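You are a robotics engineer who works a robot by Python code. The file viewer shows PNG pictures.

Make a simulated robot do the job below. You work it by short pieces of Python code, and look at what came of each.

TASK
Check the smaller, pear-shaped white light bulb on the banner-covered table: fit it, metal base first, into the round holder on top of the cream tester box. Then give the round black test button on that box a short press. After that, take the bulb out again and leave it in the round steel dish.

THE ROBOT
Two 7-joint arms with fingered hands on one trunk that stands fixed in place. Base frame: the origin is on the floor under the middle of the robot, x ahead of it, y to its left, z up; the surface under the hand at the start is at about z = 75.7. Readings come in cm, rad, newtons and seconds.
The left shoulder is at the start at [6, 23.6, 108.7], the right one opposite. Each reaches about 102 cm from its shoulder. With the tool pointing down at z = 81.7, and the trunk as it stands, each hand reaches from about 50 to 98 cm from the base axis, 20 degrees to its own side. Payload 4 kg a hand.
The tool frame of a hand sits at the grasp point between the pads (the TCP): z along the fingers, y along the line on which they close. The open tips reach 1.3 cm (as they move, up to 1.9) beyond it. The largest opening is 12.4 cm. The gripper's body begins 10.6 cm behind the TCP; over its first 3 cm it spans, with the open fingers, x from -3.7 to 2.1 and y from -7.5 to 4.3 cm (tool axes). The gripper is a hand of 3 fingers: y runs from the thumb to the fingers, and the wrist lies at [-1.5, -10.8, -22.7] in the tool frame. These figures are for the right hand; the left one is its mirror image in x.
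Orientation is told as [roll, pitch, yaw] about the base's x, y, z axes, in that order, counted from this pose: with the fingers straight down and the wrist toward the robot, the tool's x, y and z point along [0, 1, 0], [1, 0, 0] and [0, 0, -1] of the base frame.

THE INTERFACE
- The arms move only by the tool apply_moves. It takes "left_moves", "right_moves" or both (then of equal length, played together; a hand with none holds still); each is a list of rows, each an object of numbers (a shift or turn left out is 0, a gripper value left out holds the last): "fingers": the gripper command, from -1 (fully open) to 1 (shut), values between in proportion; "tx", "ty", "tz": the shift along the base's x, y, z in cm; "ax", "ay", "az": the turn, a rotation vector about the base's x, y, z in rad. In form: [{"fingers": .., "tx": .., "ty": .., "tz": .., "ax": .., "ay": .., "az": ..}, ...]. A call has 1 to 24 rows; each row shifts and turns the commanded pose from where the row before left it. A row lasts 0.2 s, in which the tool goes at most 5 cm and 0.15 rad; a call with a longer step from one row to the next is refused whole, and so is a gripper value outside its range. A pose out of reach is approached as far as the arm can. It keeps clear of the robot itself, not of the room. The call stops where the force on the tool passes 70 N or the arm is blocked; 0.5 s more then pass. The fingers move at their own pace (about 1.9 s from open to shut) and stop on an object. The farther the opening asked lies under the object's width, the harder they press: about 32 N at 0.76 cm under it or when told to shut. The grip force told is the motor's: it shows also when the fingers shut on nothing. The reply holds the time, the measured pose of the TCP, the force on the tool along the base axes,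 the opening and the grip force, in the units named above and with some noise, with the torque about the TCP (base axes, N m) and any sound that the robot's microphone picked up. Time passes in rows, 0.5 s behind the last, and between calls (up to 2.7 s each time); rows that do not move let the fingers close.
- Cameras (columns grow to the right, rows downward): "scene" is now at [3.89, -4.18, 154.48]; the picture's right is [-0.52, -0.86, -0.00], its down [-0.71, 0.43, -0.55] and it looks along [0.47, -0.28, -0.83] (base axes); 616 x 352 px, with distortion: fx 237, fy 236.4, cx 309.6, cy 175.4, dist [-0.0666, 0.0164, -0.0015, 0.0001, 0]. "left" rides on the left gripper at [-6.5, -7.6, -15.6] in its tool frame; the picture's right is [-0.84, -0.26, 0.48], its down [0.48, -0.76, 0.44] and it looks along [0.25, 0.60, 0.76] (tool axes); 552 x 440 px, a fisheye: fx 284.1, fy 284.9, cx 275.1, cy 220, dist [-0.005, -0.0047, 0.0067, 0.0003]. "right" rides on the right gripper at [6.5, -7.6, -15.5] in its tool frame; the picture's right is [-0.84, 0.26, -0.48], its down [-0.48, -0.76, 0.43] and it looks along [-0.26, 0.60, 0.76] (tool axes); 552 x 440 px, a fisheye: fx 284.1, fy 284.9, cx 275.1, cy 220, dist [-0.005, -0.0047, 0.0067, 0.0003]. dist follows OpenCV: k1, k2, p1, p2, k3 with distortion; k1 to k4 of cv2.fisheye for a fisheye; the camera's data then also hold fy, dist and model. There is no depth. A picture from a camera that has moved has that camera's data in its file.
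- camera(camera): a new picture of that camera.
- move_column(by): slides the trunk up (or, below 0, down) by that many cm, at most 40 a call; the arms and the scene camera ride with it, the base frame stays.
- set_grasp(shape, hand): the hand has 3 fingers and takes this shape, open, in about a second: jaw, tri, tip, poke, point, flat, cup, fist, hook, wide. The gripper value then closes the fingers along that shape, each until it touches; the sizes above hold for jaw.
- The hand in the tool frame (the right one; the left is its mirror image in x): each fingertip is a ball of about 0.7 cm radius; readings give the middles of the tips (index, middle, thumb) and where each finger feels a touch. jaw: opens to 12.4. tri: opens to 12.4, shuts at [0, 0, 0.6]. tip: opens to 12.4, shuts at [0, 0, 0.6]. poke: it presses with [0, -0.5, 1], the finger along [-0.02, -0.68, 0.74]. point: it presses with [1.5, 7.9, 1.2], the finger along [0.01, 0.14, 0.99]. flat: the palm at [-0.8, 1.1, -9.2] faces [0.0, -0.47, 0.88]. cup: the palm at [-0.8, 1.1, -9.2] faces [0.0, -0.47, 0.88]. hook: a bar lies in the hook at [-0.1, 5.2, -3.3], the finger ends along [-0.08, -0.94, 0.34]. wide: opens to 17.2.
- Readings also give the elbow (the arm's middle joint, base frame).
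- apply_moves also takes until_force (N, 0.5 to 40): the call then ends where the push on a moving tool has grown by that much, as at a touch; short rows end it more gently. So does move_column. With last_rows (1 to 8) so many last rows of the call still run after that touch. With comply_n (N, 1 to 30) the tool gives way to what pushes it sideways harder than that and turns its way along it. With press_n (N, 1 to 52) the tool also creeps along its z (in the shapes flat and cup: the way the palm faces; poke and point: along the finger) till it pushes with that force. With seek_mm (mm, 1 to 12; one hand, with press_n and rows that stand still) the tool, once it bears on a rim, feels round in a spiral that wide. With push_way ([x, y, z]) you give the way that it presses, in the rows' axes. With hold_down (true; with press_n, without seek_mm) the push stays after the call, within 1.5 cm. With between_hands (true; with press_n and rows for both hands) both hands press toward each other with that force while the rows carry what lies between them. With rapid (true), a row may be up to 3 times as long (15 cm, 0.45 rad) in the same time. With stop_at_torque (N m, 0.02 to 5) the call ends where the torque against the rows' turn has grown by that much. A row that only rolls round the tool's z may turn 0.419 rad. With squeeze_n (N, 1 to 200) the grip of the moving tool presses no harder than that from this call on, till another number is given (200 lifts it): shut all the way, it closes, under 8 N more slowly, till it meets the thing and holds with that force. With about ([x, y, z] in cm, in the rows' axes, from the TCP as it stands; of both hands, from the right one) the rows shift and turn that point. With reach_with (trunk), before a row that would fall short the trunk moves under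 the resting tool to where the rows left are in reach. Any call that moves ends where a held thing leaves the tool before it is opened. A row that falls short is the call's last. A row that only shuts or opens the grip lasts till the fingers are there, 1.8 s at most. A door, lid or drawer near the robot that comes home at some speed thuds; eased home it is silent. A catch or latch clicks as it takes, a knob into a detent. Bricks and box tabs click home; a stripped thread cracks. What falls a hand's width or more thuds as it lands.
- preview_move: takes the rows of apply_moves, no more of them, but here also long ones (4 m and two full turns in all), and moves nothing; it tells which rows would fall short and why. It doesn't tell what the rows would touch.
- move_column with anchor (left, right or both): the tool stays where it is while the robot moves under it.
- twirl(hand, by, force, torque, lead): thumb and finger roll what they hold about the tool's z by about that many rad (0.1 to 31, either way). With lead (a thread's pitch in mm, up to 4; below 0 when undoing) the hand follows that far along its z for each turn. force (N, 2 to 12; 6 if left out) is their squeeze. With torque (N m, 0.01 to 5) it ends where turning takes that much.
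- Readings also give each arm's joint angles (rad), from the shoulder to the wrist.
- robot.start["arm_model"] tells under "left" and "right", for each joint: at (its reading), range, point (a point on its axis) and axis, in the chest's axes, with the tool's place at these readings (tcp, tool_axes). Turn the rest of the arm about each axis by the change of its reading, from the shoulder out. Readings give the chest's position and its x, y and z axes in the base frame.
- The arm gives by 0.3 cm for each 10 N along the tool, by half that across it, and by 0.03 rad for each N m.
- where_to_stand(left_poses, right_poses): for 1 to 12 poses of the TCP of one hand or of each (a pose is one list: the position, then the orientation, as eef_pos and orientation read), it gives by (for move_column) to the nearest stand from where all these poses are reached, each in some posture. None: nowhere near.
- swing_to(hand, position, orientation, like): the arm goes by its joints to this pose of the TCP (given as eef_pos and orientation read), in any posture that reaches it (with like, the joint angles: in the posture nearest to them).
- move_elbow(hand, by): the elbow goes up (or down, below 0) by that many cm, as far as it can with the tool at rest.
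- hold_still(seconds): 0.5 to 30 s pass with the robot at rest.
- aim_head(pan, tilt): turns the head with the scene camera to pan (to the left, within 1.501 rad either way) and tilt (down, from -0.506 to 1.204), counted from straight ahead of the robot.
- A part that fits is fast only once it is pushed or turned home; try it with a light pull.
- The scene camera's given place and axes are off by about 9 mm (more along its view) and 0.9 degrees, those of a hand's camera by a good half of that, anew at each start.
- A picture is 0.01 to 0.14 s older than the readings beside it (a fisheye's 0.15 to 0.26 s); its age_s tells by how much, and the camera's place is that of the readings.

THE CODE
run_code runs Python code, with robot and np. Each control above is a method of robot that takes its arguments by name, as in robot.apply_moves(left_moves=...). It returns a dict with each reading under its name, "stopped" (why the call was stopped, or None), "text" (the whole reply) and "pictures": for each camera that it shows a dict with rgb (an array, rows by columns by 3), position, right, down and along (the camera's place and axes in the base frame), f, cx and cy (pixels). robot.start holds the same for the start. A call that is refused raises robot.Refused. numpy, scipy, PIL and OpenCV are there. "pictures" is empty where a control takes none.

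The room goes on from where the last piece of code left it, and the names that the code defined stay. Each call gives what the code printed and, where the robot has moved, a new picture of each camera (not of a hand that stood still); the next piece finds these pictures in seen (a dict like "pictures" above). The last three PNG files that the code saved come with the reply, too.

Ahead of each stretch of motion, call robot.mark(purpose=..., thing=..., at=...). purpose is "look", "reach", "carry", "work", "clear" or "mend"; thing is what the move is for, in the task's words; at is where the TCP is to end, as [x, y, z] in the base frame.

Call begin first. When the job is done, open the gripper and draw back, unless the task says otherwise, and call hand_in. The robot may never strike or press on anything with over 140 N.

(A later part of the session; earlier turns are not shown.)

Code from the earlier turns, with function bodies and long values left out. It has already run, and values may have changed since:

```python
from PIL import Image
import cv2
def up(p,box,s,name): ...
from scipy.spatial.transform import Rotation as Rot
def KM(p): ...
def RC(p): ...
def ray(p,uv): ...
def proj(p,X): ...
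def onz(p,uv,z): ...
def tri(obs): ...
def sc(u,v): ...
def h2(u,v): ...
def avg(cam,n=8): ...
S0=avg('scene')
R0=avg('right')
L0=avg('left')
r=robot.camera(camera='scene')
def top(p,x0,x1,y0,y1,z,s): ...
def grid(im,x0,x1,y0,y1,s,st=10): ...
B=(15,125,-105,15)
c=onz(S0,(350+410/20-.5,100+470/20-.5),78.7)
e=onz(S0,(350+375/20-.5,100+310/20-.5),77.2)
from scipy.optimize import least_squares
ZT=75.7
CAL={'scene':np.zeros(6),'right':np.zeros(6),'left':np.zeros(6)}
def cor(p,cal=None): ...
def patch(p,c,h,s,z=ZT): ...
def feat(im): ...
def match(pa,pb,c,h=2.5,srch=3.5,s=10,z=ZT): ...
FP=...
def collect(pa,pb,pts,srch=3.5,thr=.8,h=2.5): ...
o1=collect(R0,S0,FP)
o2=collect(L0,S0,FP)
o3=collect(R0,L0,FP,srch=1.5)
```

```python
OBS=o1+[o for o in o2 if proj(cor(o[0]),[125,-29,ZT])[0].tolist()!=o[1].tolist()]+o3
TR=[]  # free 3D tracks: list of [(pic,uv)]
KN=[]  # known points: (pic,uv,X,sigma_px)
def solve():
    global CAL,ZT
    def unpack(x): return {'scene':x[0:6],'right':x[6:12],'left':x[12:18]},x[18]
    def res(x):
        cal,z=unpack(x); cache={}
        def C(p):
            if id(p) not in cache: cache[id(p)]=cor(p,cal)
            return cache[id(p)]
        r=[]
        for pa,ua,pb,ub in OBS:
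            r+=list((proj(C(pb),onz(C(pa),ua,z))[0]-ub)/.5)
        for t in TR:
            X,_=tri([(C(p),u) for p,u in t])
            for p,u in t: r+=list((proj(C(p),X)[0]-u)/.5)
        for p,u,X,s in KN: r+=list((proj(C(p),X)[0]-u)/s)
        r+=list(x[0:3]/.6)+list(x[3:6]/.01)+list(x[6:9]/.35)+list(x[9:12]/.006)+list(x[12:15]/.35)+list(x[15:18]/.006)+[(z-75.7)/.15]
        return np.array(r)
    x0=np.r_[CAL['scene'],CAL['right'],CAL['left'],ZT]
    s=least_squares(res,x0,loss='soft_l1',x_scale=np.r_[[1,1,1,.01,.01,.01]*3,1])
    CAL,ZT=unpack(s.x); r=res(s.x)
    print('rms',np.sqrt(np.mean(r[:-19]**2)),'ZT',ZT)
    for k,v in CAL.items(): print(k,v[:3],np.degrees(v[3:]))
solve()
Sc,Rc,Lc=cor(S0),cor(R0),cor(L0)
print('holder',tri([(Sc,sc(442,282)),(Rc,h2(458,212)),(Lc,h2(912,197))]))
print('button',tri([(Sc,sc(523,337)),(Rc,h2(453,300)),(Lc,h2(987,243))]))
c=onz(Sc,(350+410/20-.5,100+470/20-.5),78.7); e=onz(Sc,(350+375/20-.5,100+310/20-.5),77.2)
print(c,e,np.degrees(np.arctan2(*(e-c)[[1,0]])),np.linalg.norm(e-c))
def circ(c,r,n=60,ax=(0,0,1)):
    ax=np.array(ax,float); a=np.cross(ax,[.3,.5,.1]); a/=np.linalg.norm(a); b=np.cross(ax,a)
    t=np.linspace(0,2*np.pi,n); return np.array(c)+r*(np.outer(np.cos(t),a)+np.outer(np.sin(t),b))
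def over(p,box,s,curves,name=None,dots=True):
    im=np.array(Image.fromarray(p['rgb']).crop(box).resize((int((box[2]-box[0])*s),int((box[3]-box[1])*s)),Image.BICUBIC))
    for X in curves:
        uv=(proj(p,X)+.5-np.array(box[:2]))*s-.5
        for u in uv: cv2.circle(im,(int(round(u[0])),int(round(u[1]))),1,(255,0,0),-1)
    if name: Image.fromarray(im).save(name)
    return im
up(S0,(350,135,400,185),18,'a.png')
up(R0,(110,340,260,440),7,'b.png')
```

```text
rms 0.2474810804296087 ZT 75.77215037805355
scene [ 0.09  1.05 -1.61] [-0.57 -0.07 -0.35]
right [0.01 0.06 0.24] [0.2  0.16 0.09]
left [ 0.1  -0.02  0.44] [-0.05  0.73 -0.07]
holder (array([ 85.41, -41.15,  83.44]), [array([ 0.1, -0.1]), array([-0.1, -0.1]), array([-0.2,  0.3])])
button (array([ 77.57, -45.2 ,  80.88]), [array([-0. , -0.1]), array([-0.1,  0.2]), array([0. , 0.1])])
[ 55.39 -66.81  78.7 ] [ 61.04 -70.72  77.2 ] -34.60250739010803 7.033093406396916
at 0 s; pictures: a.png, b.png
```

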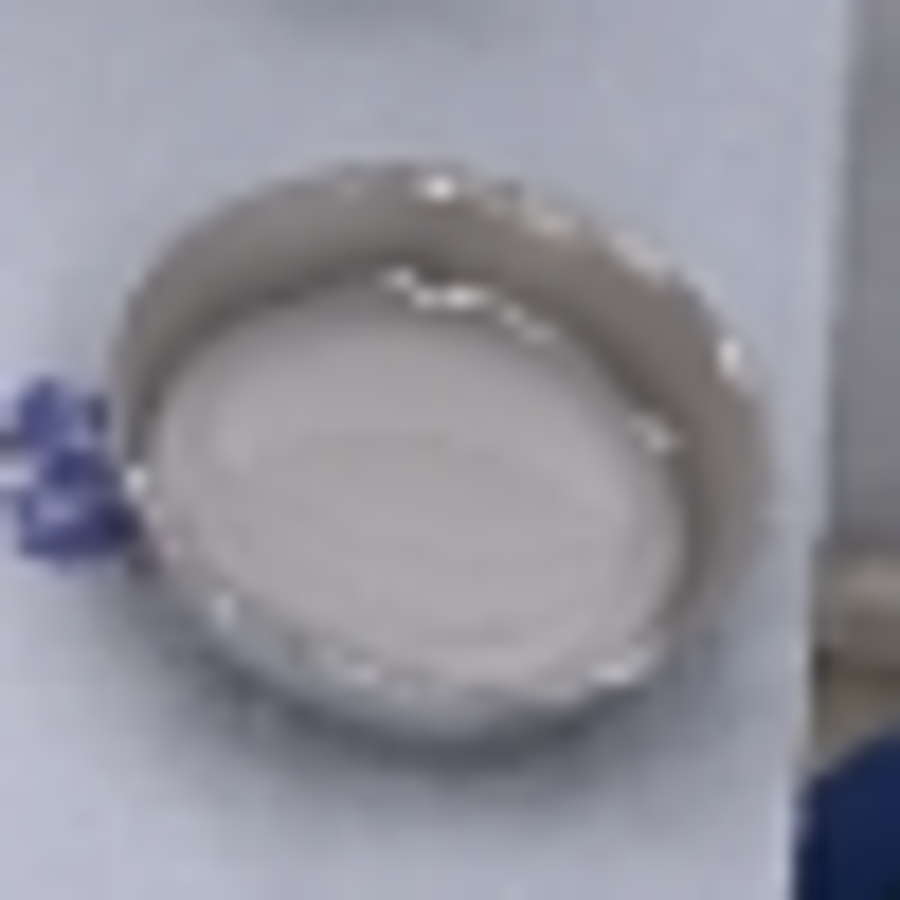

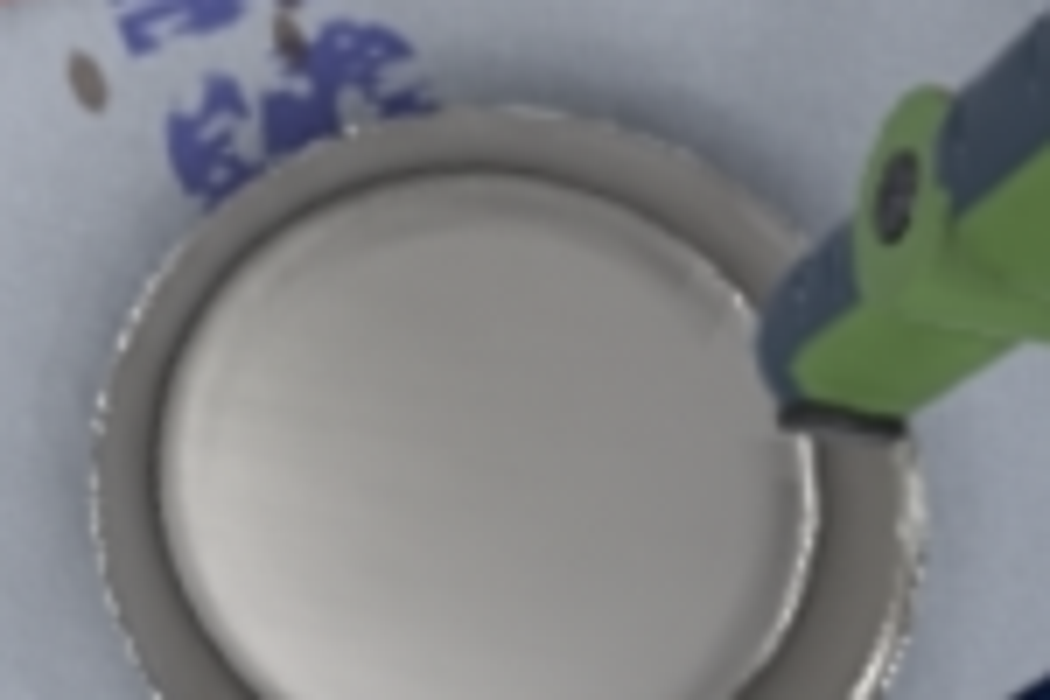

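```python
def px(box,s,pts): return [(box[0]+(u+.5)/s-.5,box[1]+(v+.5)/s-.5) for u,v in pts]
def fitcirc(views,x0):
    def res(x):
        r=[]
        for p,pts in views:
            for u in pts: r.append(np.linalg.norm(onz(p,u,x[2])[:2]-x[:2])-x[3])
        return r
    s=least_squares(res,x0); return s.x,np.std(s.fun)
rimS=px((350,135),18,[(400,162),(250,195),(130,310),(108,390),(600,225),(740,350),(773,490),(720,620),(500,705),(300,660),(170,550)])
rimR=px((110,340),7,[(500,103),(350,125),(200,212),(120,330),(90,480),(130,650),(700,155),(810,235),(930,520),(900,660)])
print('rim',fitcirc([(Sc,rimS),(Rc,rimR)],[38,-55,79,7]))
flS=px((350,135),18,[(380,285),(200,355),(155,450),(570,350),(680,500),(660,610)])
flR=px((110,340),7,[(470,172),(300,215),(165,430),(200,630),(650,225),(815,490),(770,660)])
print('floor',fitcirc([(Sc,flS),(Rc,flR)],[38,-55,76,6]))
R_0=np.array([[0,1,0],[1,0,0],[0,0,-1.]]).T
def RM(o): return Rot.from_euler('xyz',o).as_matrix()@R_0
def EU(R): return Rot.from_matrix(R@R_0.T).as_euler('xyz')
def ori(*d): return RM(np.radians(d))
last=robot.start
def pose(r=None,h='right'):
    r=r or last; return np.array(r[h+'_eef_pos'],float),RM(r[h+'_orientation'])
def row(dp,dr,f=None):
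    d=dict(tx=float(dp[0]),ty=float(dp[1]),tz=float(dp[2]),ax=float(dr[0]),ay=float(dr[1]),az=float(dr[2]))
    if f is not None: d['fingers']=float(np.clip(f,-1,1))
    return d
def rows_from(poses,fs=None):
    out=[]
    for i in range(1,len(poses)):
        (p0,Ra),(p1,Rb)=poses[i-1],poses[i]
        out.append(row(p1-p0,Rot.from_matrix(Rb@Ra.T).as_rotvec(),None if fs is None else fs[i-1]))
    return out
def prof(n,a=.25):
    t=(np.arange(n)+.5)/n; v=np.minimum(1,np.minimum(t,1-t)/a); v=np.sin(v*np.pi/2)**1.0
    return np.r_[0,np.cumsum(v)/v.sum()]
def bez(pts,t):
    pts=[np.array(p,float) for p in pts]
    while len(pts)>1: pts=[(1-t)*a+t*b for a,b in zip(pts[:-1],pts[1:])]
    return pts[0]
def path(A,Bp,n,via=(),rwin=(0,1),a=.25):
    (p0,Ra),(p1,Rb)=A,Bp; rv=Rot.from_matrix(Rb@Ra.T).as_rotvec(); out=[]
    for t in prof(n,a):
        tr=np.clip((t-rwin[0])/(rwin[1]-rwin[0]),0,1)
        out.append((bez([p0,*via,p1],t),Rot.from_rotvec(rv*tr).as_matrix()@Ra))
    return out
def chk(rows): print(len(rows),'rows, max step',max(np.linalg.norm([r['tx'],r['ty'],r['tz']]) for r in rows),max(np.linalg.norm([r['ax'],r['ay'],r['az']]) for r in rows))
cB=np.array([55.39,-66.81,78.75]); HOL=np.array([85.41,-41.15,83.44]); BUT=np.array([77.57,-45.2,80.88])
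for th,be,yw in((55,42,-20),(50,37,-20),(55,42,-45),(55,42,0)):
    Rg=ori(90-th,0,-124.6); Ri=ori(-be,0,yw); Rd=ori(90-th,0,-80)
    seq=[pose(),(cB-11*Rg[:,2],Rg),(cB-1*Rg[:,2],Rg),(cB+[0,0,12],Rg),(HOL+[0,0,12],Ri),(HOL+[0,0,5],Ri),(HOL+[0,0,12],Ri),(np.array([38,-55,90.]),Rd),(np.array([38,-55,79.]),Rd)]
    print(th,be,yw,robot.preview_move(right_moves=rows_from(seq[:6]))['text'])
```

```text
rim (array([ 38.37, -54.94,  79.68,   7.49]), np.float64(0.07370808718719567))
floor (array([ 38.3 , -54.93,  76.98,   6.17]), np.float64(0.1250731652574186))
55 42 -20 every row is in reach
right fingertips at the last pose, as now bent (base frame): [[91.8, -43.3, 87.6], [91.4, -44.4, 88.7], [78.7, -38.9, 88.3]]
50 37 -20 every row is in reach
right fingertips at the last pose, as now bent (base frame): [[91.9, -43.2, 87.6], [91.4, -44.4, 88.6], [78.7, -38.9, 88.3]]
55 42 -45 right hand would fall short: row 4, 5 (row 4: the arm is stretched; short by 5.0 cm and 0.227 rad; no clear posture reaches the last pose from here; it does with the tool turned by [0.07, -0.454, 0.244] rad about the base axes; with reach_with the robot looks for a place from which the rows are in reach)
right fingertips at the last pose, as now bent (base frame): [[90.3, -45.8, 87.6], [89.4, -46.7, 88.7], [80.3, -36.4, 88.3]]
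55 42 0 every row is in reach
right fingertips at the last pose, as now bent (base frame): [[92.2, -40.9, 87.6], [92.2, -42.1, 88.7], [78.4, -41.3, 88.3]]
at 0 s; pictures: scene
```

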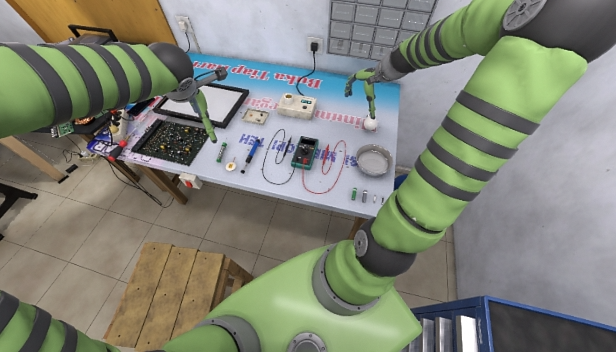

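```python
Rg=ori(35,0,-124.6)
pre=(cB-12*Rg[:,2],Rg)
rows=rows_from(path(pose(),pre,20,a=.2)); chk(rows)
pv=robot.preview_move(right_moves=rows); print(pv['text'])
if 'every row is in reach' in pv['text']:
    robot.mark(purpose='reach',thing='pear-shaped white light bulb',at=[float(v) for v in cB-1*Rg[:,2]])
    last=robot.apply_moves(right_moves=rows); print(last['text']); print(pre[0])
```

```text
20 rows, max step 0.9216472719294247 0.12983632941404197
every row is in reach
right fingertips at the last pose, as now bent (base frame): [[46.5, -69.1, 88.7], [45.3, -68.3, 87.8], [53.6, -57.3, 88.5]]
t: 6.8
left_eef_pos: [56.27, -2.99, 110.35]
left_orientation: [0.001, 0.002, 0.0]
left_contact_force: [0.0, 0.5, -0.6]
left_wrist_torque: [0.0, 0.0, 0.03]
left_grip_width: 12.34
left_grip_force: 0.1
left_shape: jaw
left_fingertips: [[-0.77, 6.95, 0.48], [0.9, 6.83, 0.5], [-0.03, -6.85, 0.11]]
left_joint angles: [-0.7, 0.407, -0.023, 1.852, -0.976, 0.784, 1.248]
left_elbow: [20.59, 23.83, 145.74]
right_eef_pos: [49.63, -62.88, 88.63]
right_orientation: [0.606, -0.001, -2.177]
right_contact_force: [-0.2, -0.7, 1.2]
right_wrist_torque: [-0.02, -0.01, -0.01]
right_grip_width: 12.41
right_grip_force: 0.0
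right_shape: jaw
right_fingertips: [[0.81, 6.84, 0.48], [-0.95, 6.92, 0.5], [-0.03, -6.82, 0.22]]
right_joint angles: [1.101, 0.531, 0.7, 2.133, 1.204, -1.257, 0.14]
right_elbow: [18.68, -52.75, 132.79]
right joints allow a turn about the tool's z of: [4.538, -6.283]
trunk travel left (down, up): [-45.0, 14.0]
chest position: [0.15, -0.2, 108.58]
chest axes: [[1.0, 0.0, -0.0016], [0.0, 1.0, 0.0013], [0.0016, -0.0013, 1.0]]
head pan, tilt: [-0.541, 0.984]
[ 49.72 -62.9   88.58]
at 7 s; pictures: scene, right
```

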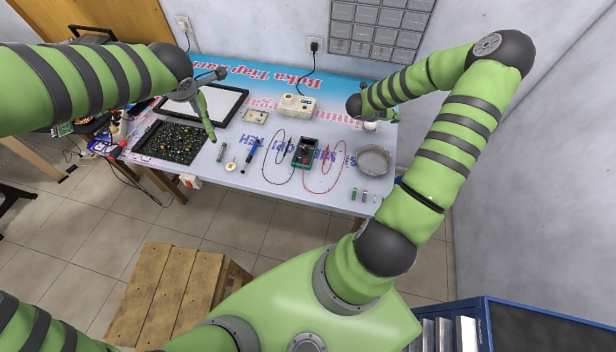

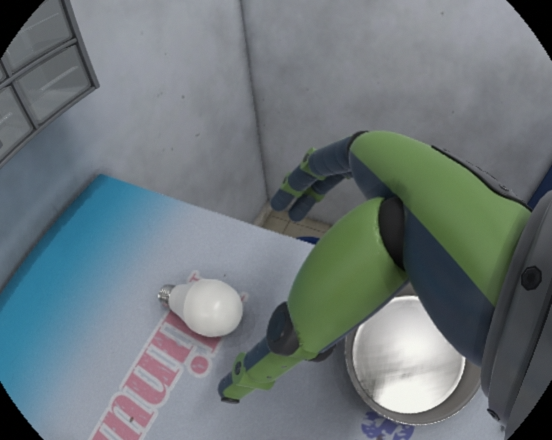

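```python
R1=avg('right',6); R1['cam']='right'; S1=avg('scene',4); S1['cam']='scene'
print(R1['position'],seen['right']['position'])
up(R1,(145,255,265,355),9,'a.png')
B=(40,80,-85,-45)
Image.fromarray(np.hstack([grid(top(cor(p),*B,ZT,16),*B,16,5) for p in (R1,S0)])).save('b.png')
```

```text
[ 51.12 -54.71 105.11] [ 51.12 -54.71 105.11]
at 7 s; pictures: a.png, b.png
```

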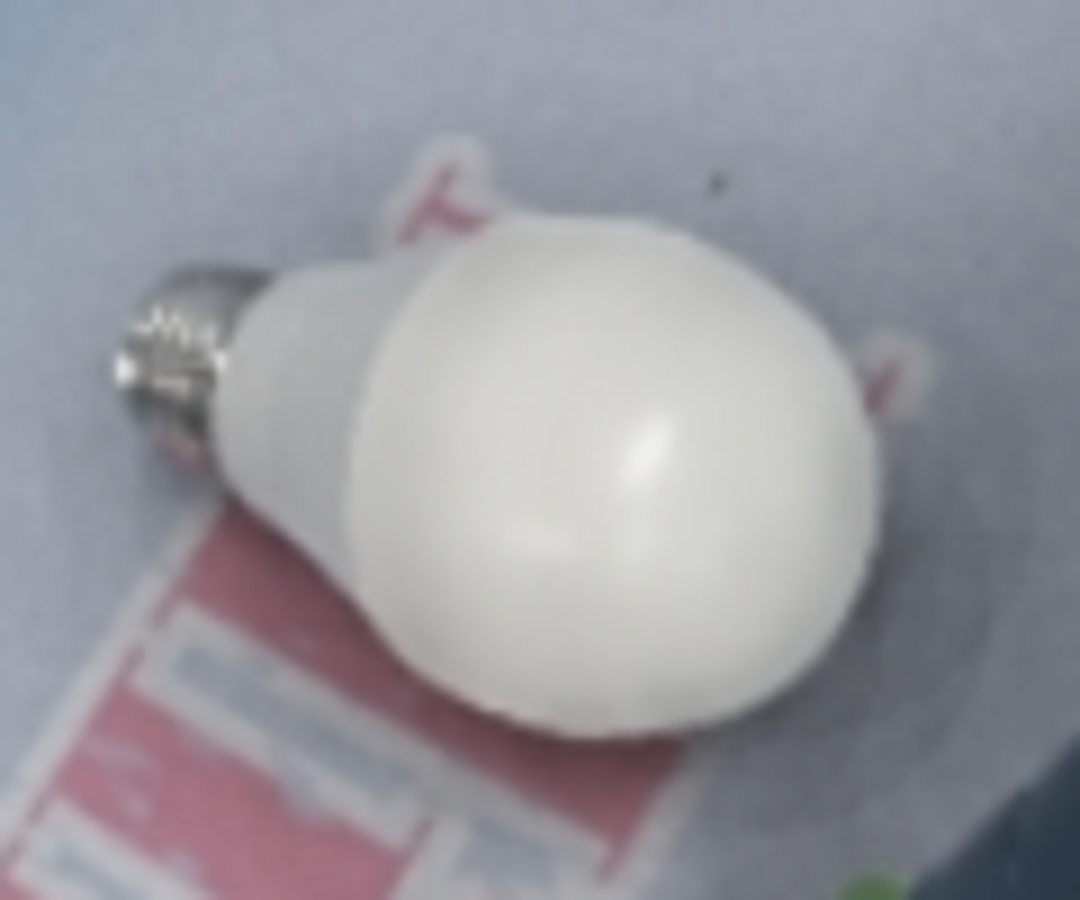

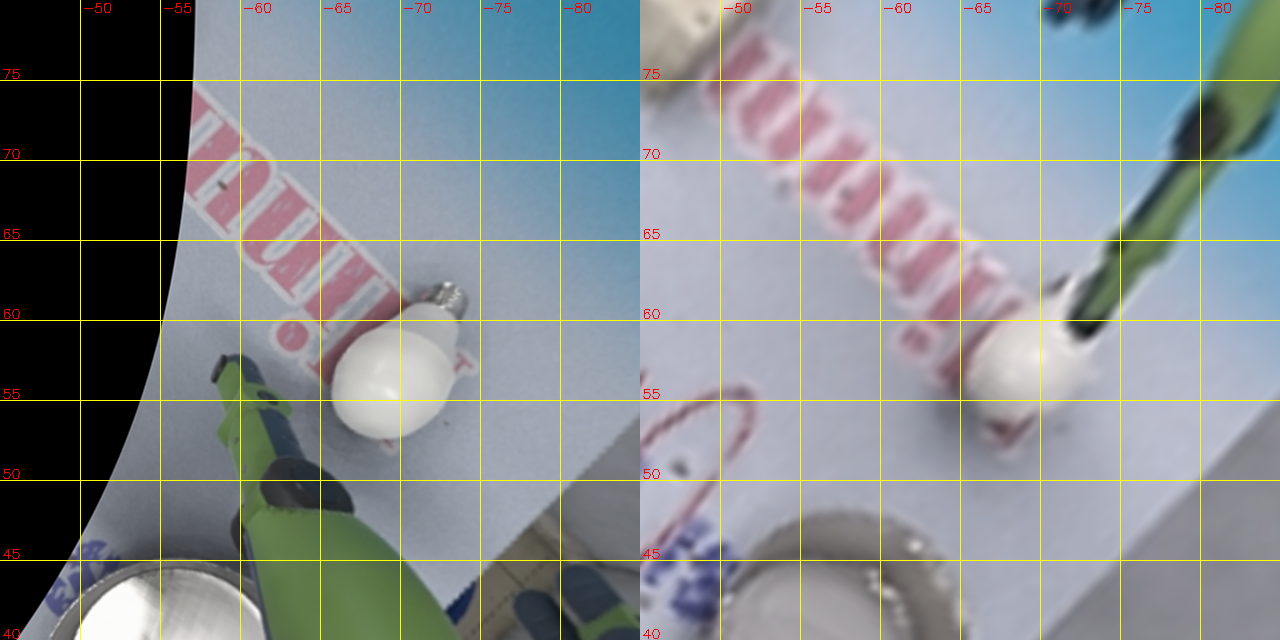

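```python
o4=collect(R1,R0,[(68.5,-59),(66,-60),(64,-62),(70.5,-58.3),(44.5,-50.5),(46,-50.5)],srch=1.8,h=1.5,thr=.7)
o5=collect(R1,S0,[(68,-60),(65,-61.5),(61,-64),(45.5,-51)],srch=1.8,h=2.2,thr=.7)
B=(40,80,-85,-45)
Image.fromarray(np.hstack([grid(top(cor(p),*B,ZT,16),*B,16,5) for p in (R1,R0)])).save('b.png')
# fingertips in the hand camera
pp,RR=pose()
tips=[pp+RR@np.array(t) for t in last['right_fingertips']]
over(cor(R1),(200,160,340,420),4,[circ(t,.7,ax=(t-R1['position'])/np.linalg.norm(t-R1['position'])) for t in tips],'a.png')
```

```text
right right (68.5, -59) [-0.44  0.9 ] 0.96
right right (66, -60) [-0.37  0.93] 0.98
right right (64, -62) [-0.39  0.97] 0.96
right right (70.5, -58.3) [-0.64  1.05] 0.93
right scene (68, -60) [-0.44  0.98] 0.91
right scene (65, -61.5) [-0.38  1.  ] 0.87
right scene (61, -64) [-0.41  1.07] 0.92
at 7 s; pictures: b.png, a.png
```

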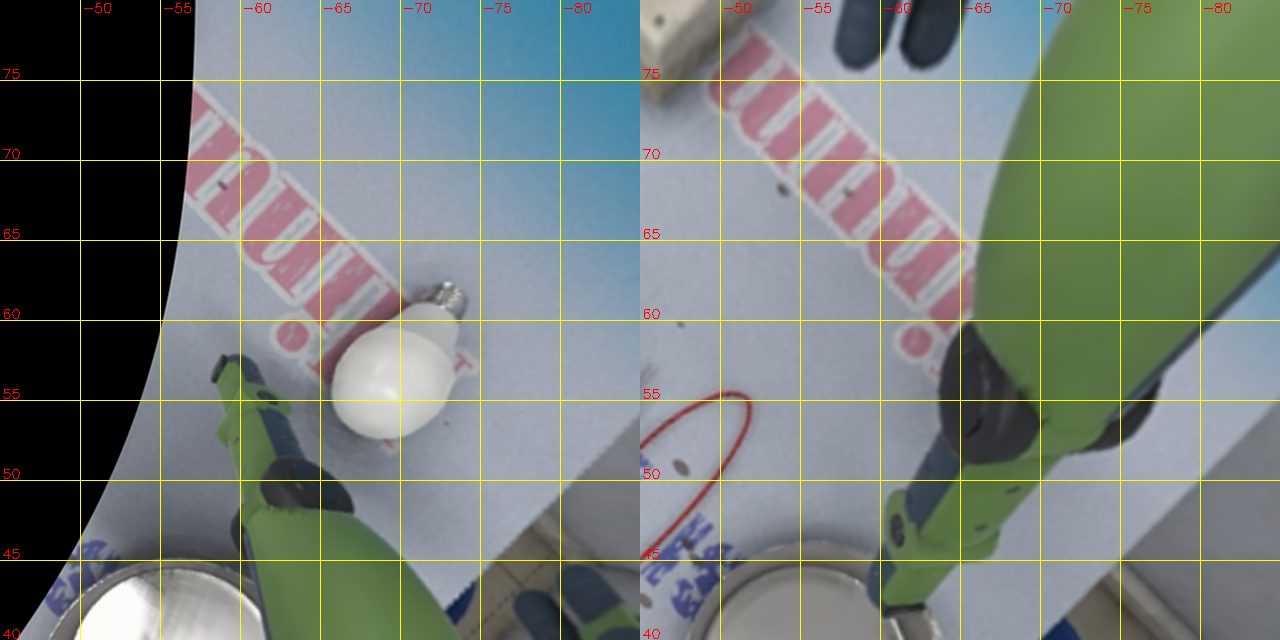

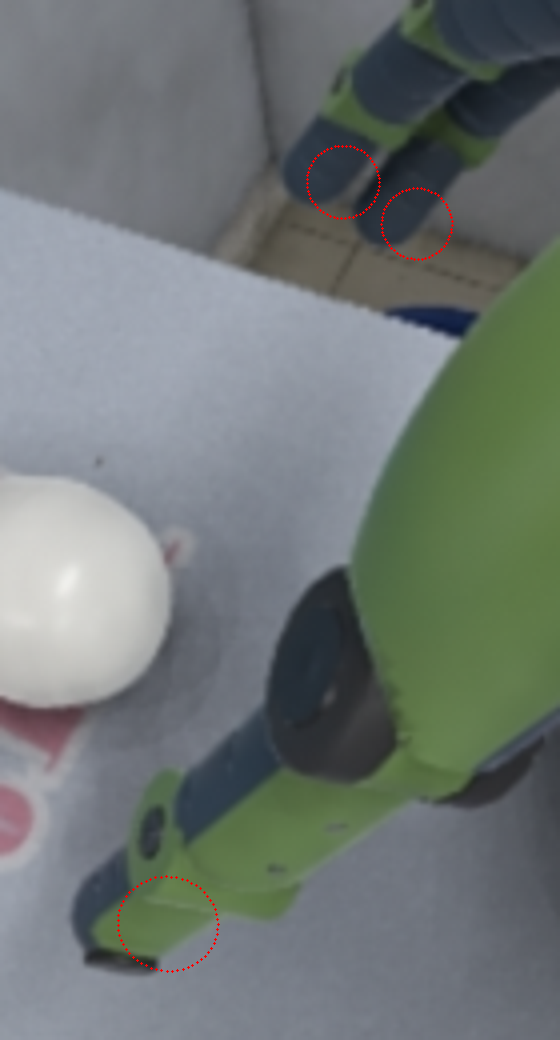

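```python
OBS+=o4[:3]+o5
KN=[(R1,u,t,1.5) for u,t in zip(px((200,160),4,[(318,170),(390,210),(120,922)]),tips)]
solve()
Sc,Rc,Lc=cor(S0),cor(R0),cor(L0)
print('holder',tri([(Sc,sc(442,282)),(Rc,h2(458,212)),(Lc,h2(912,197))]))
print('button',tri([(Sc,sc(523,337)),(Rc,h2(453,300)),(Lc,h2(987,243))]))
print('rim',fitcirc([(Sc,rimS),(Rc,rimR),],[38,-55,79,7]))
def fitcone(p,pts):
    D=np.array([ray(p,u) for u in pts]); n=np.linalg.lstsq(D,np.ones(len(D)),rcond=None)[0]
    a=np.arccos(1/np.linalg.norm(n)); n/=np.linalg.norm(n)
    return n,a,(np.arccos(D@n)-a)*284
dome1=px((145,255),9,[(560,215),(640,219),(720,250),(800,310),(860,395),(880,480),(868,560),(830,640),(760,703),(680,735),(600,740),(520,727),(450,695)])
q=cor(R1); n,a,rs=fitcone(q,dome1); print(rs)
r=(q['position'][2]-ZT)/(1-n[2]/np.sin(a)); cB=q['position']+n*r/np.sin(a); print('r',r,'c',cB)
print('scene',onz(Sc,(350+410/20-.5,100+470/20-.5),cB[2]))
for z in (77.0,77.2): 
    e=onz(q,px((145,255),9,[(205,365)])[0],z); print(e,np.degrees(np.arctan2(*(e-cB)[[1,0]])),np.linalg.norm(e-cB))
over(q,(200,160,340,420),4,[circ(t,.7,ax=(t-R1['position'])/np.linalg.norm(t-R1['position'])) for t in tips],'a.png')
```

```text
rms 0.3177872875001379 ZT 75.74456078720844
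scene [ 0.1   0.68 -1.69] [-0.69  0.18 -0.36]
right [0.55 0.23 0.32] [0.03 0.06 0.06]
left [ 0.28 -0.27  0.54] [-0.06  1.08 -0.04]
holder (array([ 85.39, -41.71,  83.39]), [array([ 0.1, -0.1]), array([-0.1, -0. ]), array([-0.2,  0.2])])
button (array([ 77.54, -45.76,  80.85]), [array([-0.1, -0.1]), array([-0.1,  0.2]), array([0., 0.])])
rim (array([ 38.3 , -55.51,  79.7 ,   7.51]), np.float64(0.06941417820736256))
[ 0.57  0.04 -0.65 -0.65  0.13  0.5   0.27  0.33 -0.01 -0.33 -0.6  -0.13
  0.51]
r 2.991618884467232 c [ 55.04 -67.28  78.74]
scene [ 55.31 -67.42  78.74]
[ 60.17 -71.4   77.  ] -38.74379052935596 6.8045739449156075
[ 60.1  -71.28  77.2 ] -38.28418348321524 6.630017923218128
at 7 s; pictures: a.png
```

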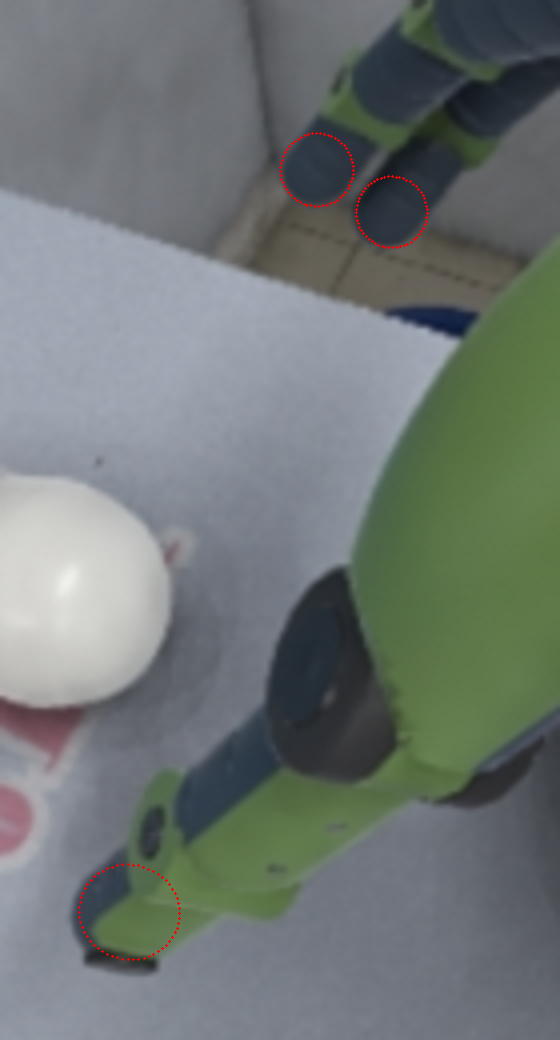

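```python
HOL=np.array([85.39,-41.71,83.39]); BUT=np.array([77.54,-45.76,80.85])
cB=np.array([55.07,-67.29,78.75])
Rg=ori(35,0,-128.5)
G=(cB-0.95*Rg[:,2],Rg)
n=9
rows=rows_from(path(pose(),G,n,via=[G[0]-5*Rg[:,2]],a=.35),fs=np.linspace(-.9,-.3,n)); chk(rows)
robot.mark(purpose='reach',thing='pear-shaped white light bulb',at=[float(v) for v in G[0]])
last=robot.apply_moves(right_moves=rows)
def show(r):
    print('\n'.join(l for l in r['text'].split('\n') if not l.startswith(('left_','chest axes','head','trunk'))))
show(last); print(G[0],EU(Rg))
```

```text
9 rows, max step 1.704384281917439 0.009768255878620454
t: 9.8
right_eef_pos: [54.71, -66.9, 79.46]
right_orientation: [0.615, 0.001, -2.243]
right_contact_force: [-0.7, 0.4, 1.2]
right_wrist_torque: [0.02, 0.03, -0.04]
right_grip_width: 8.05
right_grip_force: 0.1
right_shape: jaw
right_fingertips: [[0.81, 4.68, 0.53], [-0.9, 4.79, 0.46], [-0.04, -4.79, 0.55]]
right_joint angles: [1.038, 0.817, 0.618, 1.861, 1.103, -1.307, 0.145]
right_elbow: [24.08, -55.94, 123.33]
right joints allow a turn about the tool's z of: [4.363, -6.283]
chest position: [0.17, -0.21, 108.56]
[ 54.64 -66.95  79.53] [ 0.61  0.   -2.24]
at 10 s; pictures: scene, right
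```

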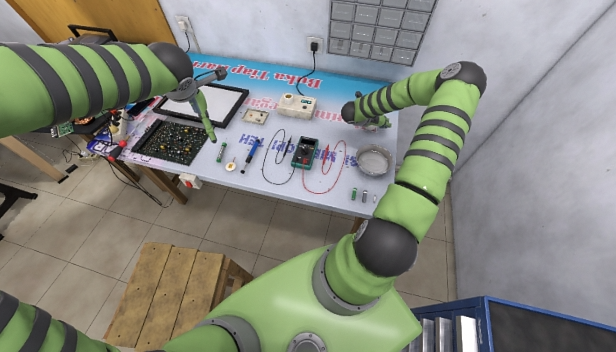

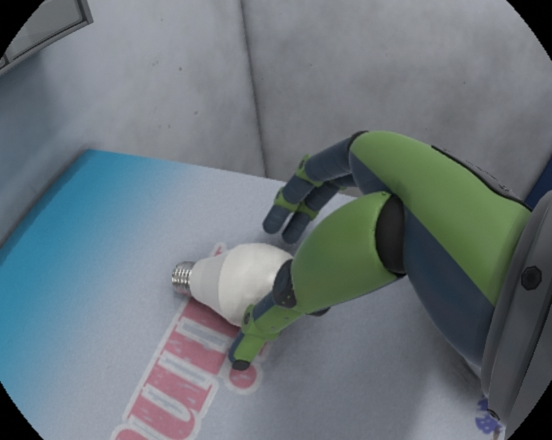

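```python
R2=avg('right',6); R2['cam']='right'
o6=collect(R2,R1,[(59,-63),(61.5,-64.5),(64,-62),(63,-66.5),(66,-61)],srch=1,h=1.2,thr=.7)
pp,RR=pose(); tips2=[pp+RR@np.array(t) for t in last['right_fingertips']]
q=cor(R2)
def sph(p,c,r):
    d=c-p['position']; D=np.linalg.norm(d); d/=D
    return circ(c-d*r*r/D,r*np.sqrt(1-r*r/D/D),ax=d)
over(q,(160,200,320,380),6,[sph(q,t,.7) for t in tips2]+[sph(q,cB,3)],'a.png')
up(R2,(160,230,300,335),8,'b.png')
print((cB-pp)@RR)
```

```text
right right (59, -63) [0.25 0.43] 0.81
right right (61.5, -64.5) [0.17 0.07] 0.99
right right (64, -62) [0.3  0.01] 0.99
right right (63, -66.5) [ 0.25 -0.02] 0.98
[0.02 0.08 0.88]
at 10 s; pictures: a.png, b.png
```

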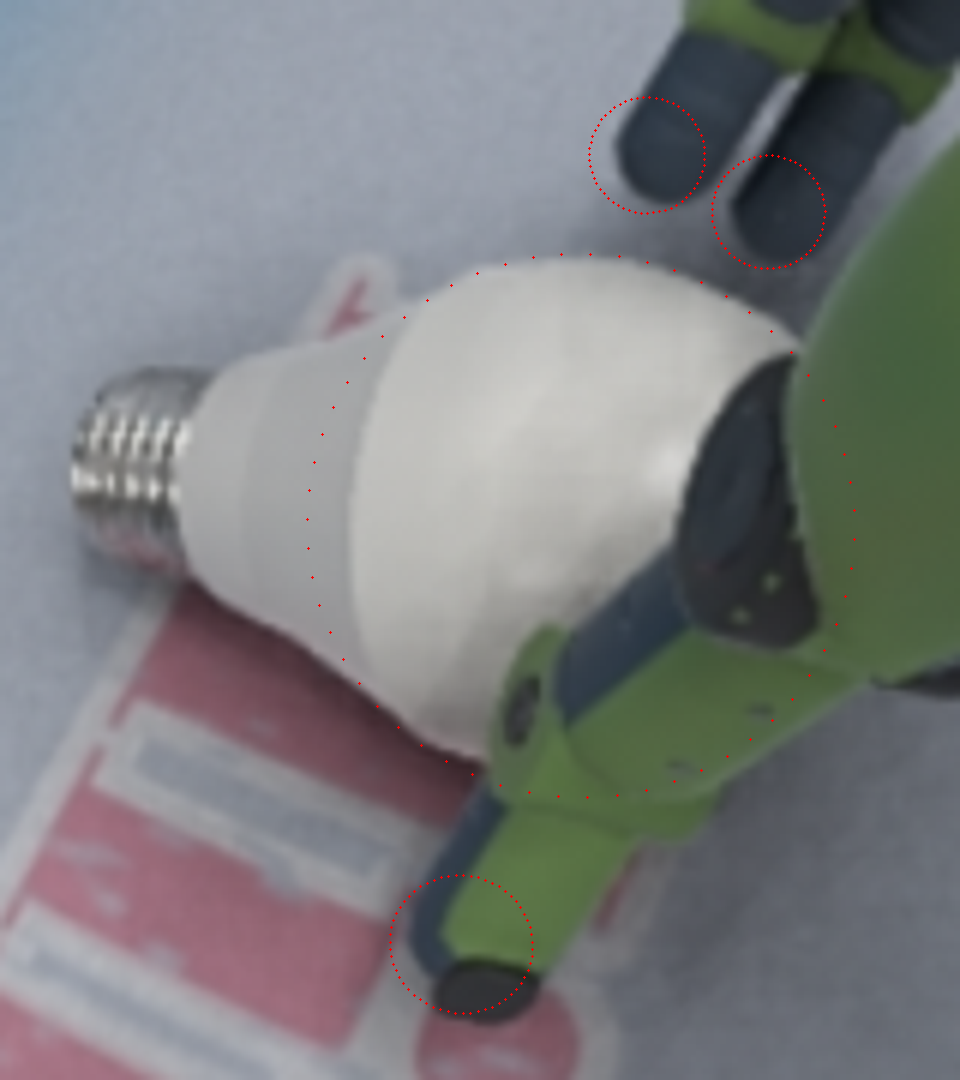

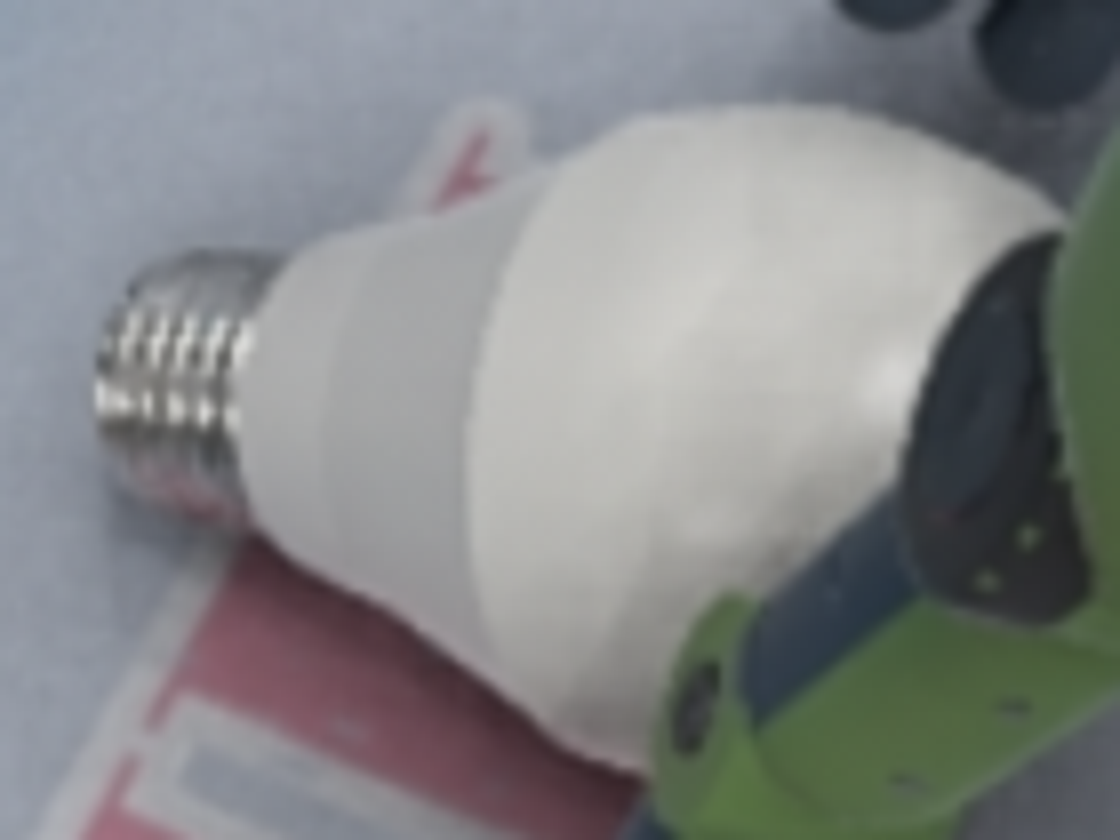

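```python
def intool(p,pp,RR):
    q=dict(p); q['position']=(p['position']-pp)@RR
    for k in('right','down','along'): q[k]=p[k]@RR
    return q
qt=intool(R2,*pose()); print(qt['position'],[np.round(qt[k],4).tolist() for k in('right','down','along')])
qt0=intool(R0,*pose(robot.start)); print(qt0['position'],[np.round(qt0[k],4).tolist() for k in('right','down','along')])
qt=intool(cor(R2),*pose())
for u in px((160,200),6,[(480,955),(560,830),(590,740),(750,560),(665,155),(735,45)]):
    d=ray(qt,u); x0=0 if u[1]>260 else .8; print(qt['position']+d*(x0-qt['position'][0])/d[0])
# profile fit
def cdist(p,pts,c,ax,r):
    U=proj(p,circ(c,r,720,ax)); return [np.min(np.linalg.norm(U-u,axis=1)) for u in pts]
b1=((145,255),9); b2=((160,230),8)
seam=[(R1,px(*b1,[(440,255),(390,330),(358,420),(345,500),(352,580)])),(R2,px(*b2,[(550,185),(505,270),(478,370),(470,470),(478,600),(500,680)]))]
neck=[(R1,px(*b1,[(280,280),(240,325),(215,400),(215,455)])),(R2,px(*b2,[(300,255),(262,305),(238,380),(238,450),(255,520)]))]
bend=[(R1,px(*b1,[(190,265),(150,290),(125,335),(117,375),(128,420)])),(R2,px(*b2,[(165,255),(125,285),(103,330),(95,390),(108,455),(135,495)]))]
dome2=px(*b2,[(700,110),(780,103),(850,108),(930,140),(1000,175),(1050,210),(630,770),(570,745)])
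def axv(yaw,sl): return np.array([np.cos(yaw)*np.cos(sl),np.sin(yaw)*np.cos(sl),-np.sin(sl)])
def res(x):
    c=x[:3]; ax=axv(x[3],x[4]); r=[]; off={id(R1):np.zeros(3),id(R2):x[11:14]}
    for p,pts in((R1,dome1),(R2,dome2)):
        q=cor(p); d=c+off[id(p)]-q['position']; D=np.linalg.norm(d)
        r+=[(np.arccos(ray(q,u)@d/D)-np.arcsin(3/D))*284 for u in pts]
    for k,cc in enumerate((seam,neck,bend)):
        for p,pts in cc: r+=cdist(cor(p),pts,c+off[id(p)]+ax*x[5+2*k],ax,x[6+2*k])
    r+=list(x[11:14]/.3)+[(c[2]-ZT-3)/.1,(c[2]-x[9]*np.sin(x[4])-x[10]*np.cos(x[4])-ZT)/.15,(x[10]-1.3)/.05]
    return np.array(r)
s=least_squares(res,np.r_[cB,np.radians([-38.5,14]),1.8,2.6,5.2,1.5,7.2,1.3,0,0,0],diff_step=None,x_scale=.1,loss='soft_l1')
x=s.x; print(x[:3],np.degrees(x[3:5]),x[5:11],x[11:],np.std(s.fun)); PROF=x[5:11].reshape(3,2)
c2=x[:3]+x[11:]; ax2=axv(x[3],x[4]); print('in tool',(c2-pp)@RR,ax2@RR)
over(cor(R2),(160,230,300,335),8,[circ(c2+ax2*a,b,90,ax2) for a,b in PROF]+[sph(cor(R2),c2,3)],'a.png');
```

```text
[  6.51  -7.41 -15.65] [[-0.8364, 0.2556, -0.4848], [-0.484, -0.7594, 0.4347], [-0.257, 0.5983, 0.759]]
[  6.48  -7.53 -15.43] [[-0.8369, 0.2559, -0.4837], [-0.4838, -0.7591, 0.4356], [-0.2557, 0.5986, 0.7591]]
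[ 0.   -4.93 -0.15]
[ 0.   -3.7  -1.12]
[ 0.   -2.79 -1.17]
[ 0.   -1.46 -3.44]
[ 0.8   4.33 -0.11]
[ 0.8   5.36 -1.26]
[ 55.06 -67.3   78.72] [-38.85  14.05] [1.2  2.99 4.75 1.63 6.88 1.3 ] [-0.14 -0.12 -0.3 ] 0.365031061317676
in tool [-0.21  0.28  1.14] [0.65 0.01 0.76]
at 10 s; pictures: a.png
```

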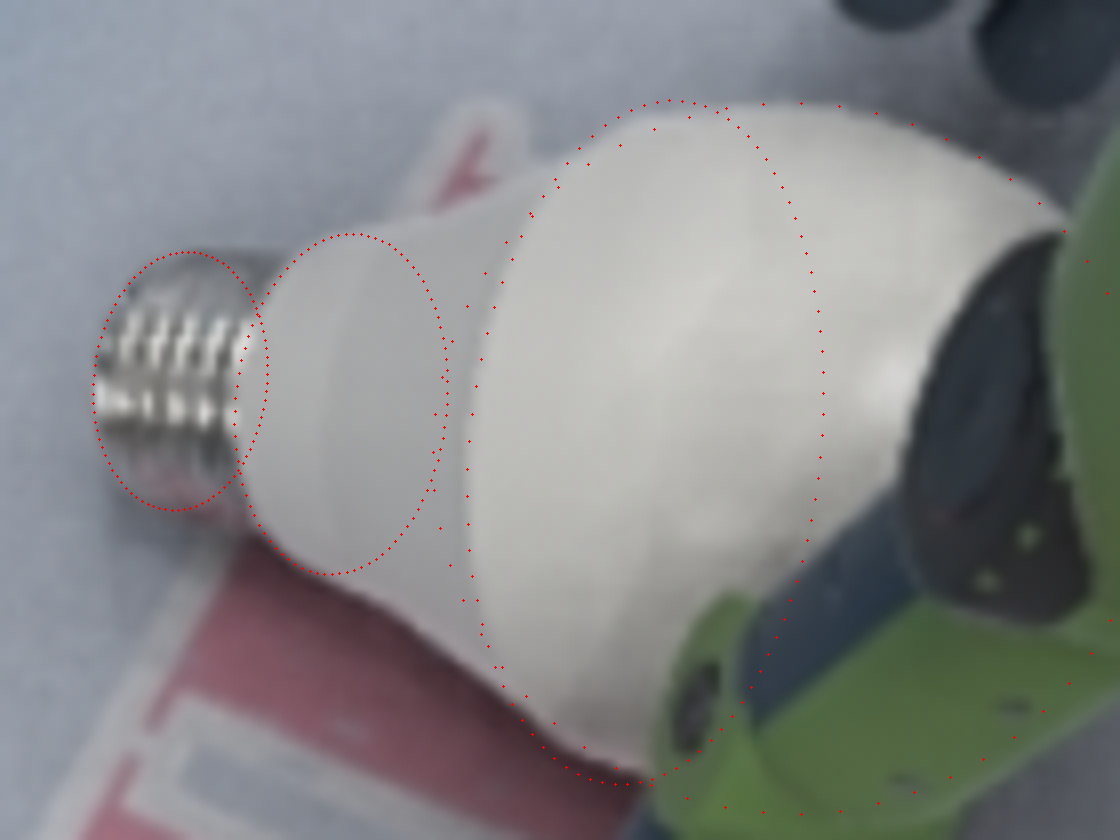

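```python
p0,R00=pose(robot.start)
for nm,a,b in (('mcp',(300,340),sc(853,292)),('ip',(252,376),sc(862,352)),('tip',(230,390),sc(865,380)),('cmc',(385,235),sc(838,205))):
    X,e=tri([(cor(R0),a),(cor(S0),b)]); print(nm,(X-p0)@R00,e)
S2=avg('scene',4); S2['cam']='scene'
up(S2,(335,90,405,145),14,'a.png')
up(S0,(335,60,405,130),14,'b.png')
up(S0,(160,60,240,150),11,'c.png')
```

```text
mcp [ 0.1  -4.25 -5.6 ] [array([-3.5, -3.6]), array([ 0.7, -0.1])]
ip [-0.2  -5.91 -1.69] [array([-0.8, -0.9]), array([ 0.2, -0. ])]
tip [ 0.06 -6.96 -0.16] [array([0., 0.]), array([-0.,  0.])]
cmc [-3.05  2.02 -7.06] [array([ 0.2, -0. ]), array([-0.,  0.])]
at 10 s; pictures: a.png, b.png, c.png
```

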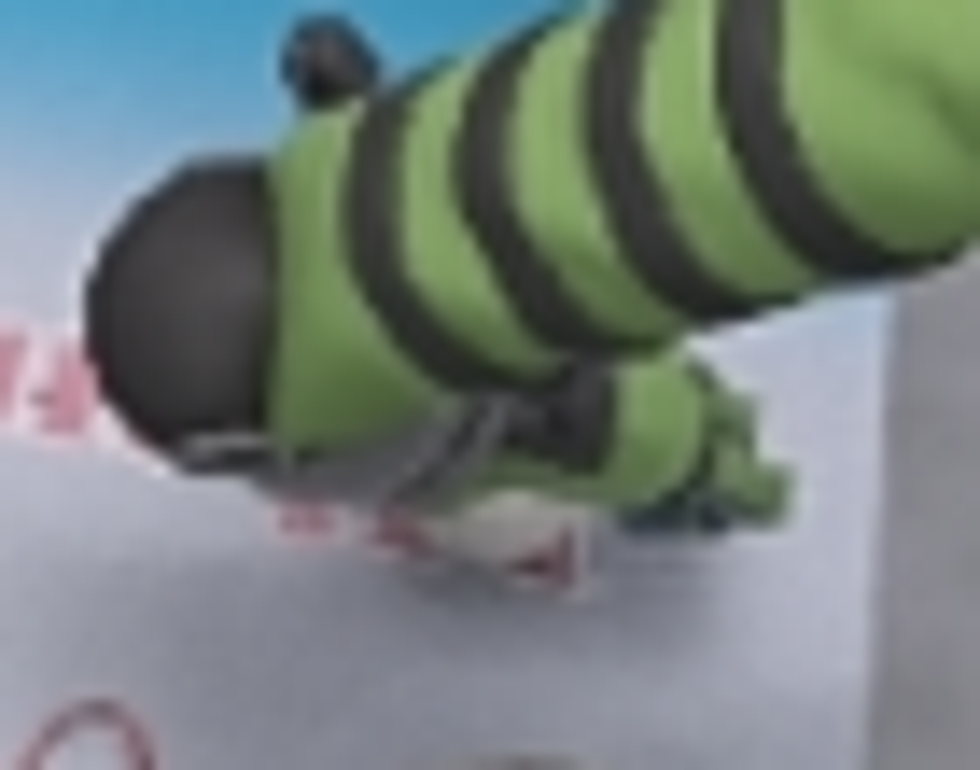

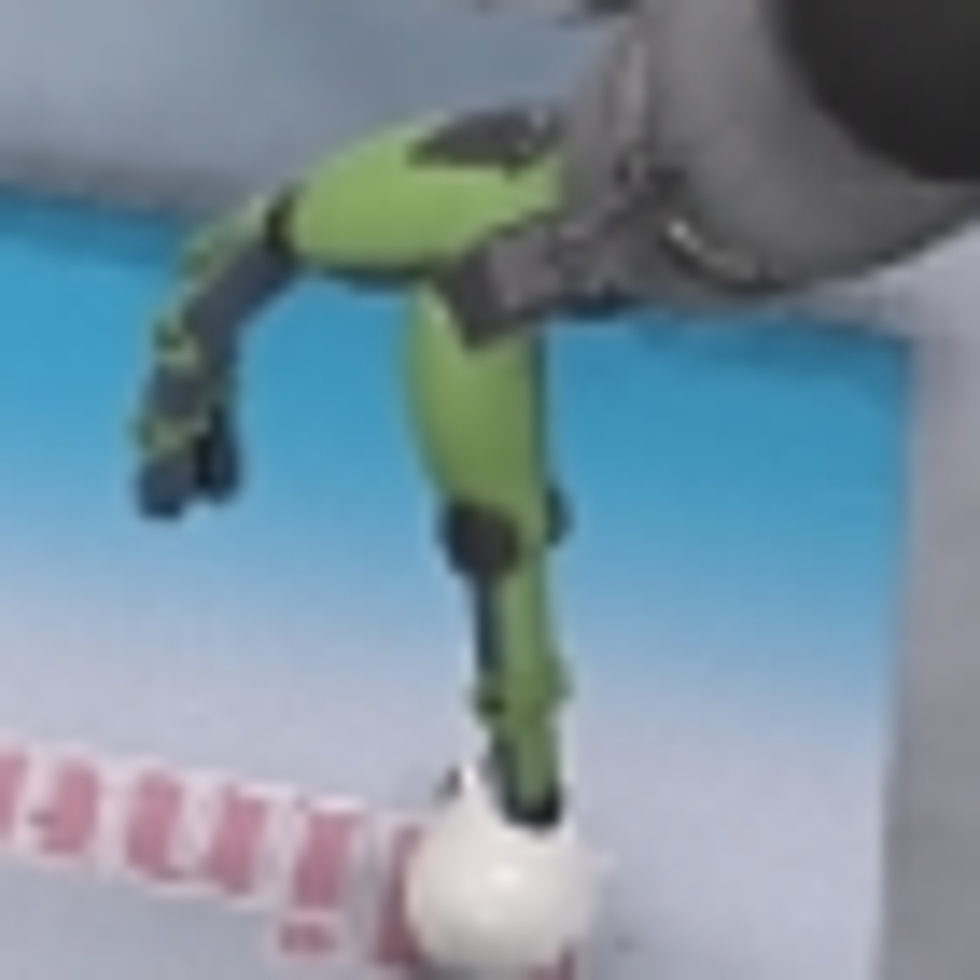

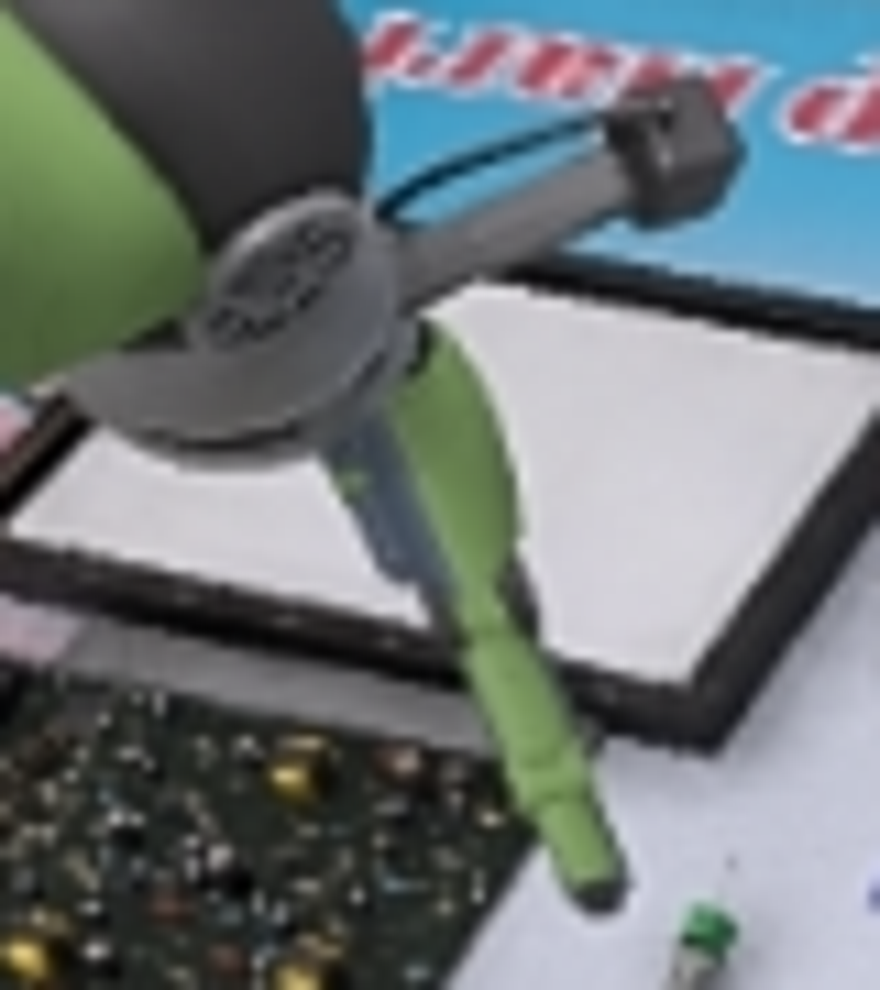

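```python
CT=dict(R0); CT['position']=np.array([6.5,-7.55,-15.52]); CT['right']=np.array([-0.8367,0.2557,-0.4843]); CT['down']=np.array([-0.4839,-0.7592,0.4352]); CT['along']=np.array([-0.2563,0.5985,0.759])
def toolof(p):
    R=RC(p)@RC(CT).T; return p['position']-R@CT['position'],R
print(toolof(R2)[0],EU(toolof(R2)[1]),toolof(R1)[0],toolof(R0)[0])
qt=cor(CT)
def onx(u,x0):
    d=ray(qt,u); return qt['position']+d*(x0-qt['position'][0])/d[0]
for xs in ((1.2,.9,0),(1.5,.9,0),(.9,.7,0)):
  for nm,U in (('open',[(276,328.5),(237.6,367),(229.6,400)]),('8cm',[(280,282),(246.6,318),(240.7,364.6)])):
    X=[onx(u,x0) for u,x0 in zip(U,xs)]; print(nm,*X,np.linalg.norm((X[1]-X[0])[1:]),np.linalg.norm((X[2]-X[1])[1:]))
def ovt(p,box,s,cur,name):
    q=dict(cor(CT)); q['rgb']=p['rgb']; return over(q,box,s,cur,name)
ovt(R1,(200,170,420,420),4.5,[sph(qt,np.array(t),.7) for t in robot.start['right_fingertips']],'a.png')
ovt(R2,(200,170,420,420),4.5,[sph(qt,np.array(t),.7) for t in last['right_fingertips']],'b.png');
```

```text
[ 54.56 -66.95  79.56] [ 0.61  0.   -2.24] [ 49.76 -62.95  88.67] [ 49.64 -52.34 100.21]
open [ 1.2  -4.36 -5.9 ] [ 0.9  -5.85 -2.47] [ 0.   -7.54 -0.48] 3.749656661025887 2.6069774735360163
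8cm [ 1.2  -2.04 -5.06] [ 0.9  -3.07 -1.52] [ 0.   -5.42 -0.44] 3.689570233734481 2.5855887944440807
open [ 1.5  -4.55 -6.52] [ 0.9  -5.85 -2.47] [ 0.   -7.54 -0.48] 4.257998320771789 2.6069774735360163
8cm [ 1.5  -2.39 -5.73] [ 0.9  -3.07 -1.52] [ 0.   -5.42 -0.44] 4.268625217667165 2.5855887944440807
open [ 0.9  -4.16 -5.29] [ 0.7  -5.79 -1.94] [ 0.   -7.54 -0.48] 3.7226220969017465 2.2805161631807582
8cm [ 0.9  -1.7  -4.39] [ 0.7  -2.9  -0.96] [ 0.   -5.42 -0.44] 3.6393330481786035 2.577154914997066
at 10 s; pictures: a.png, b.png
```

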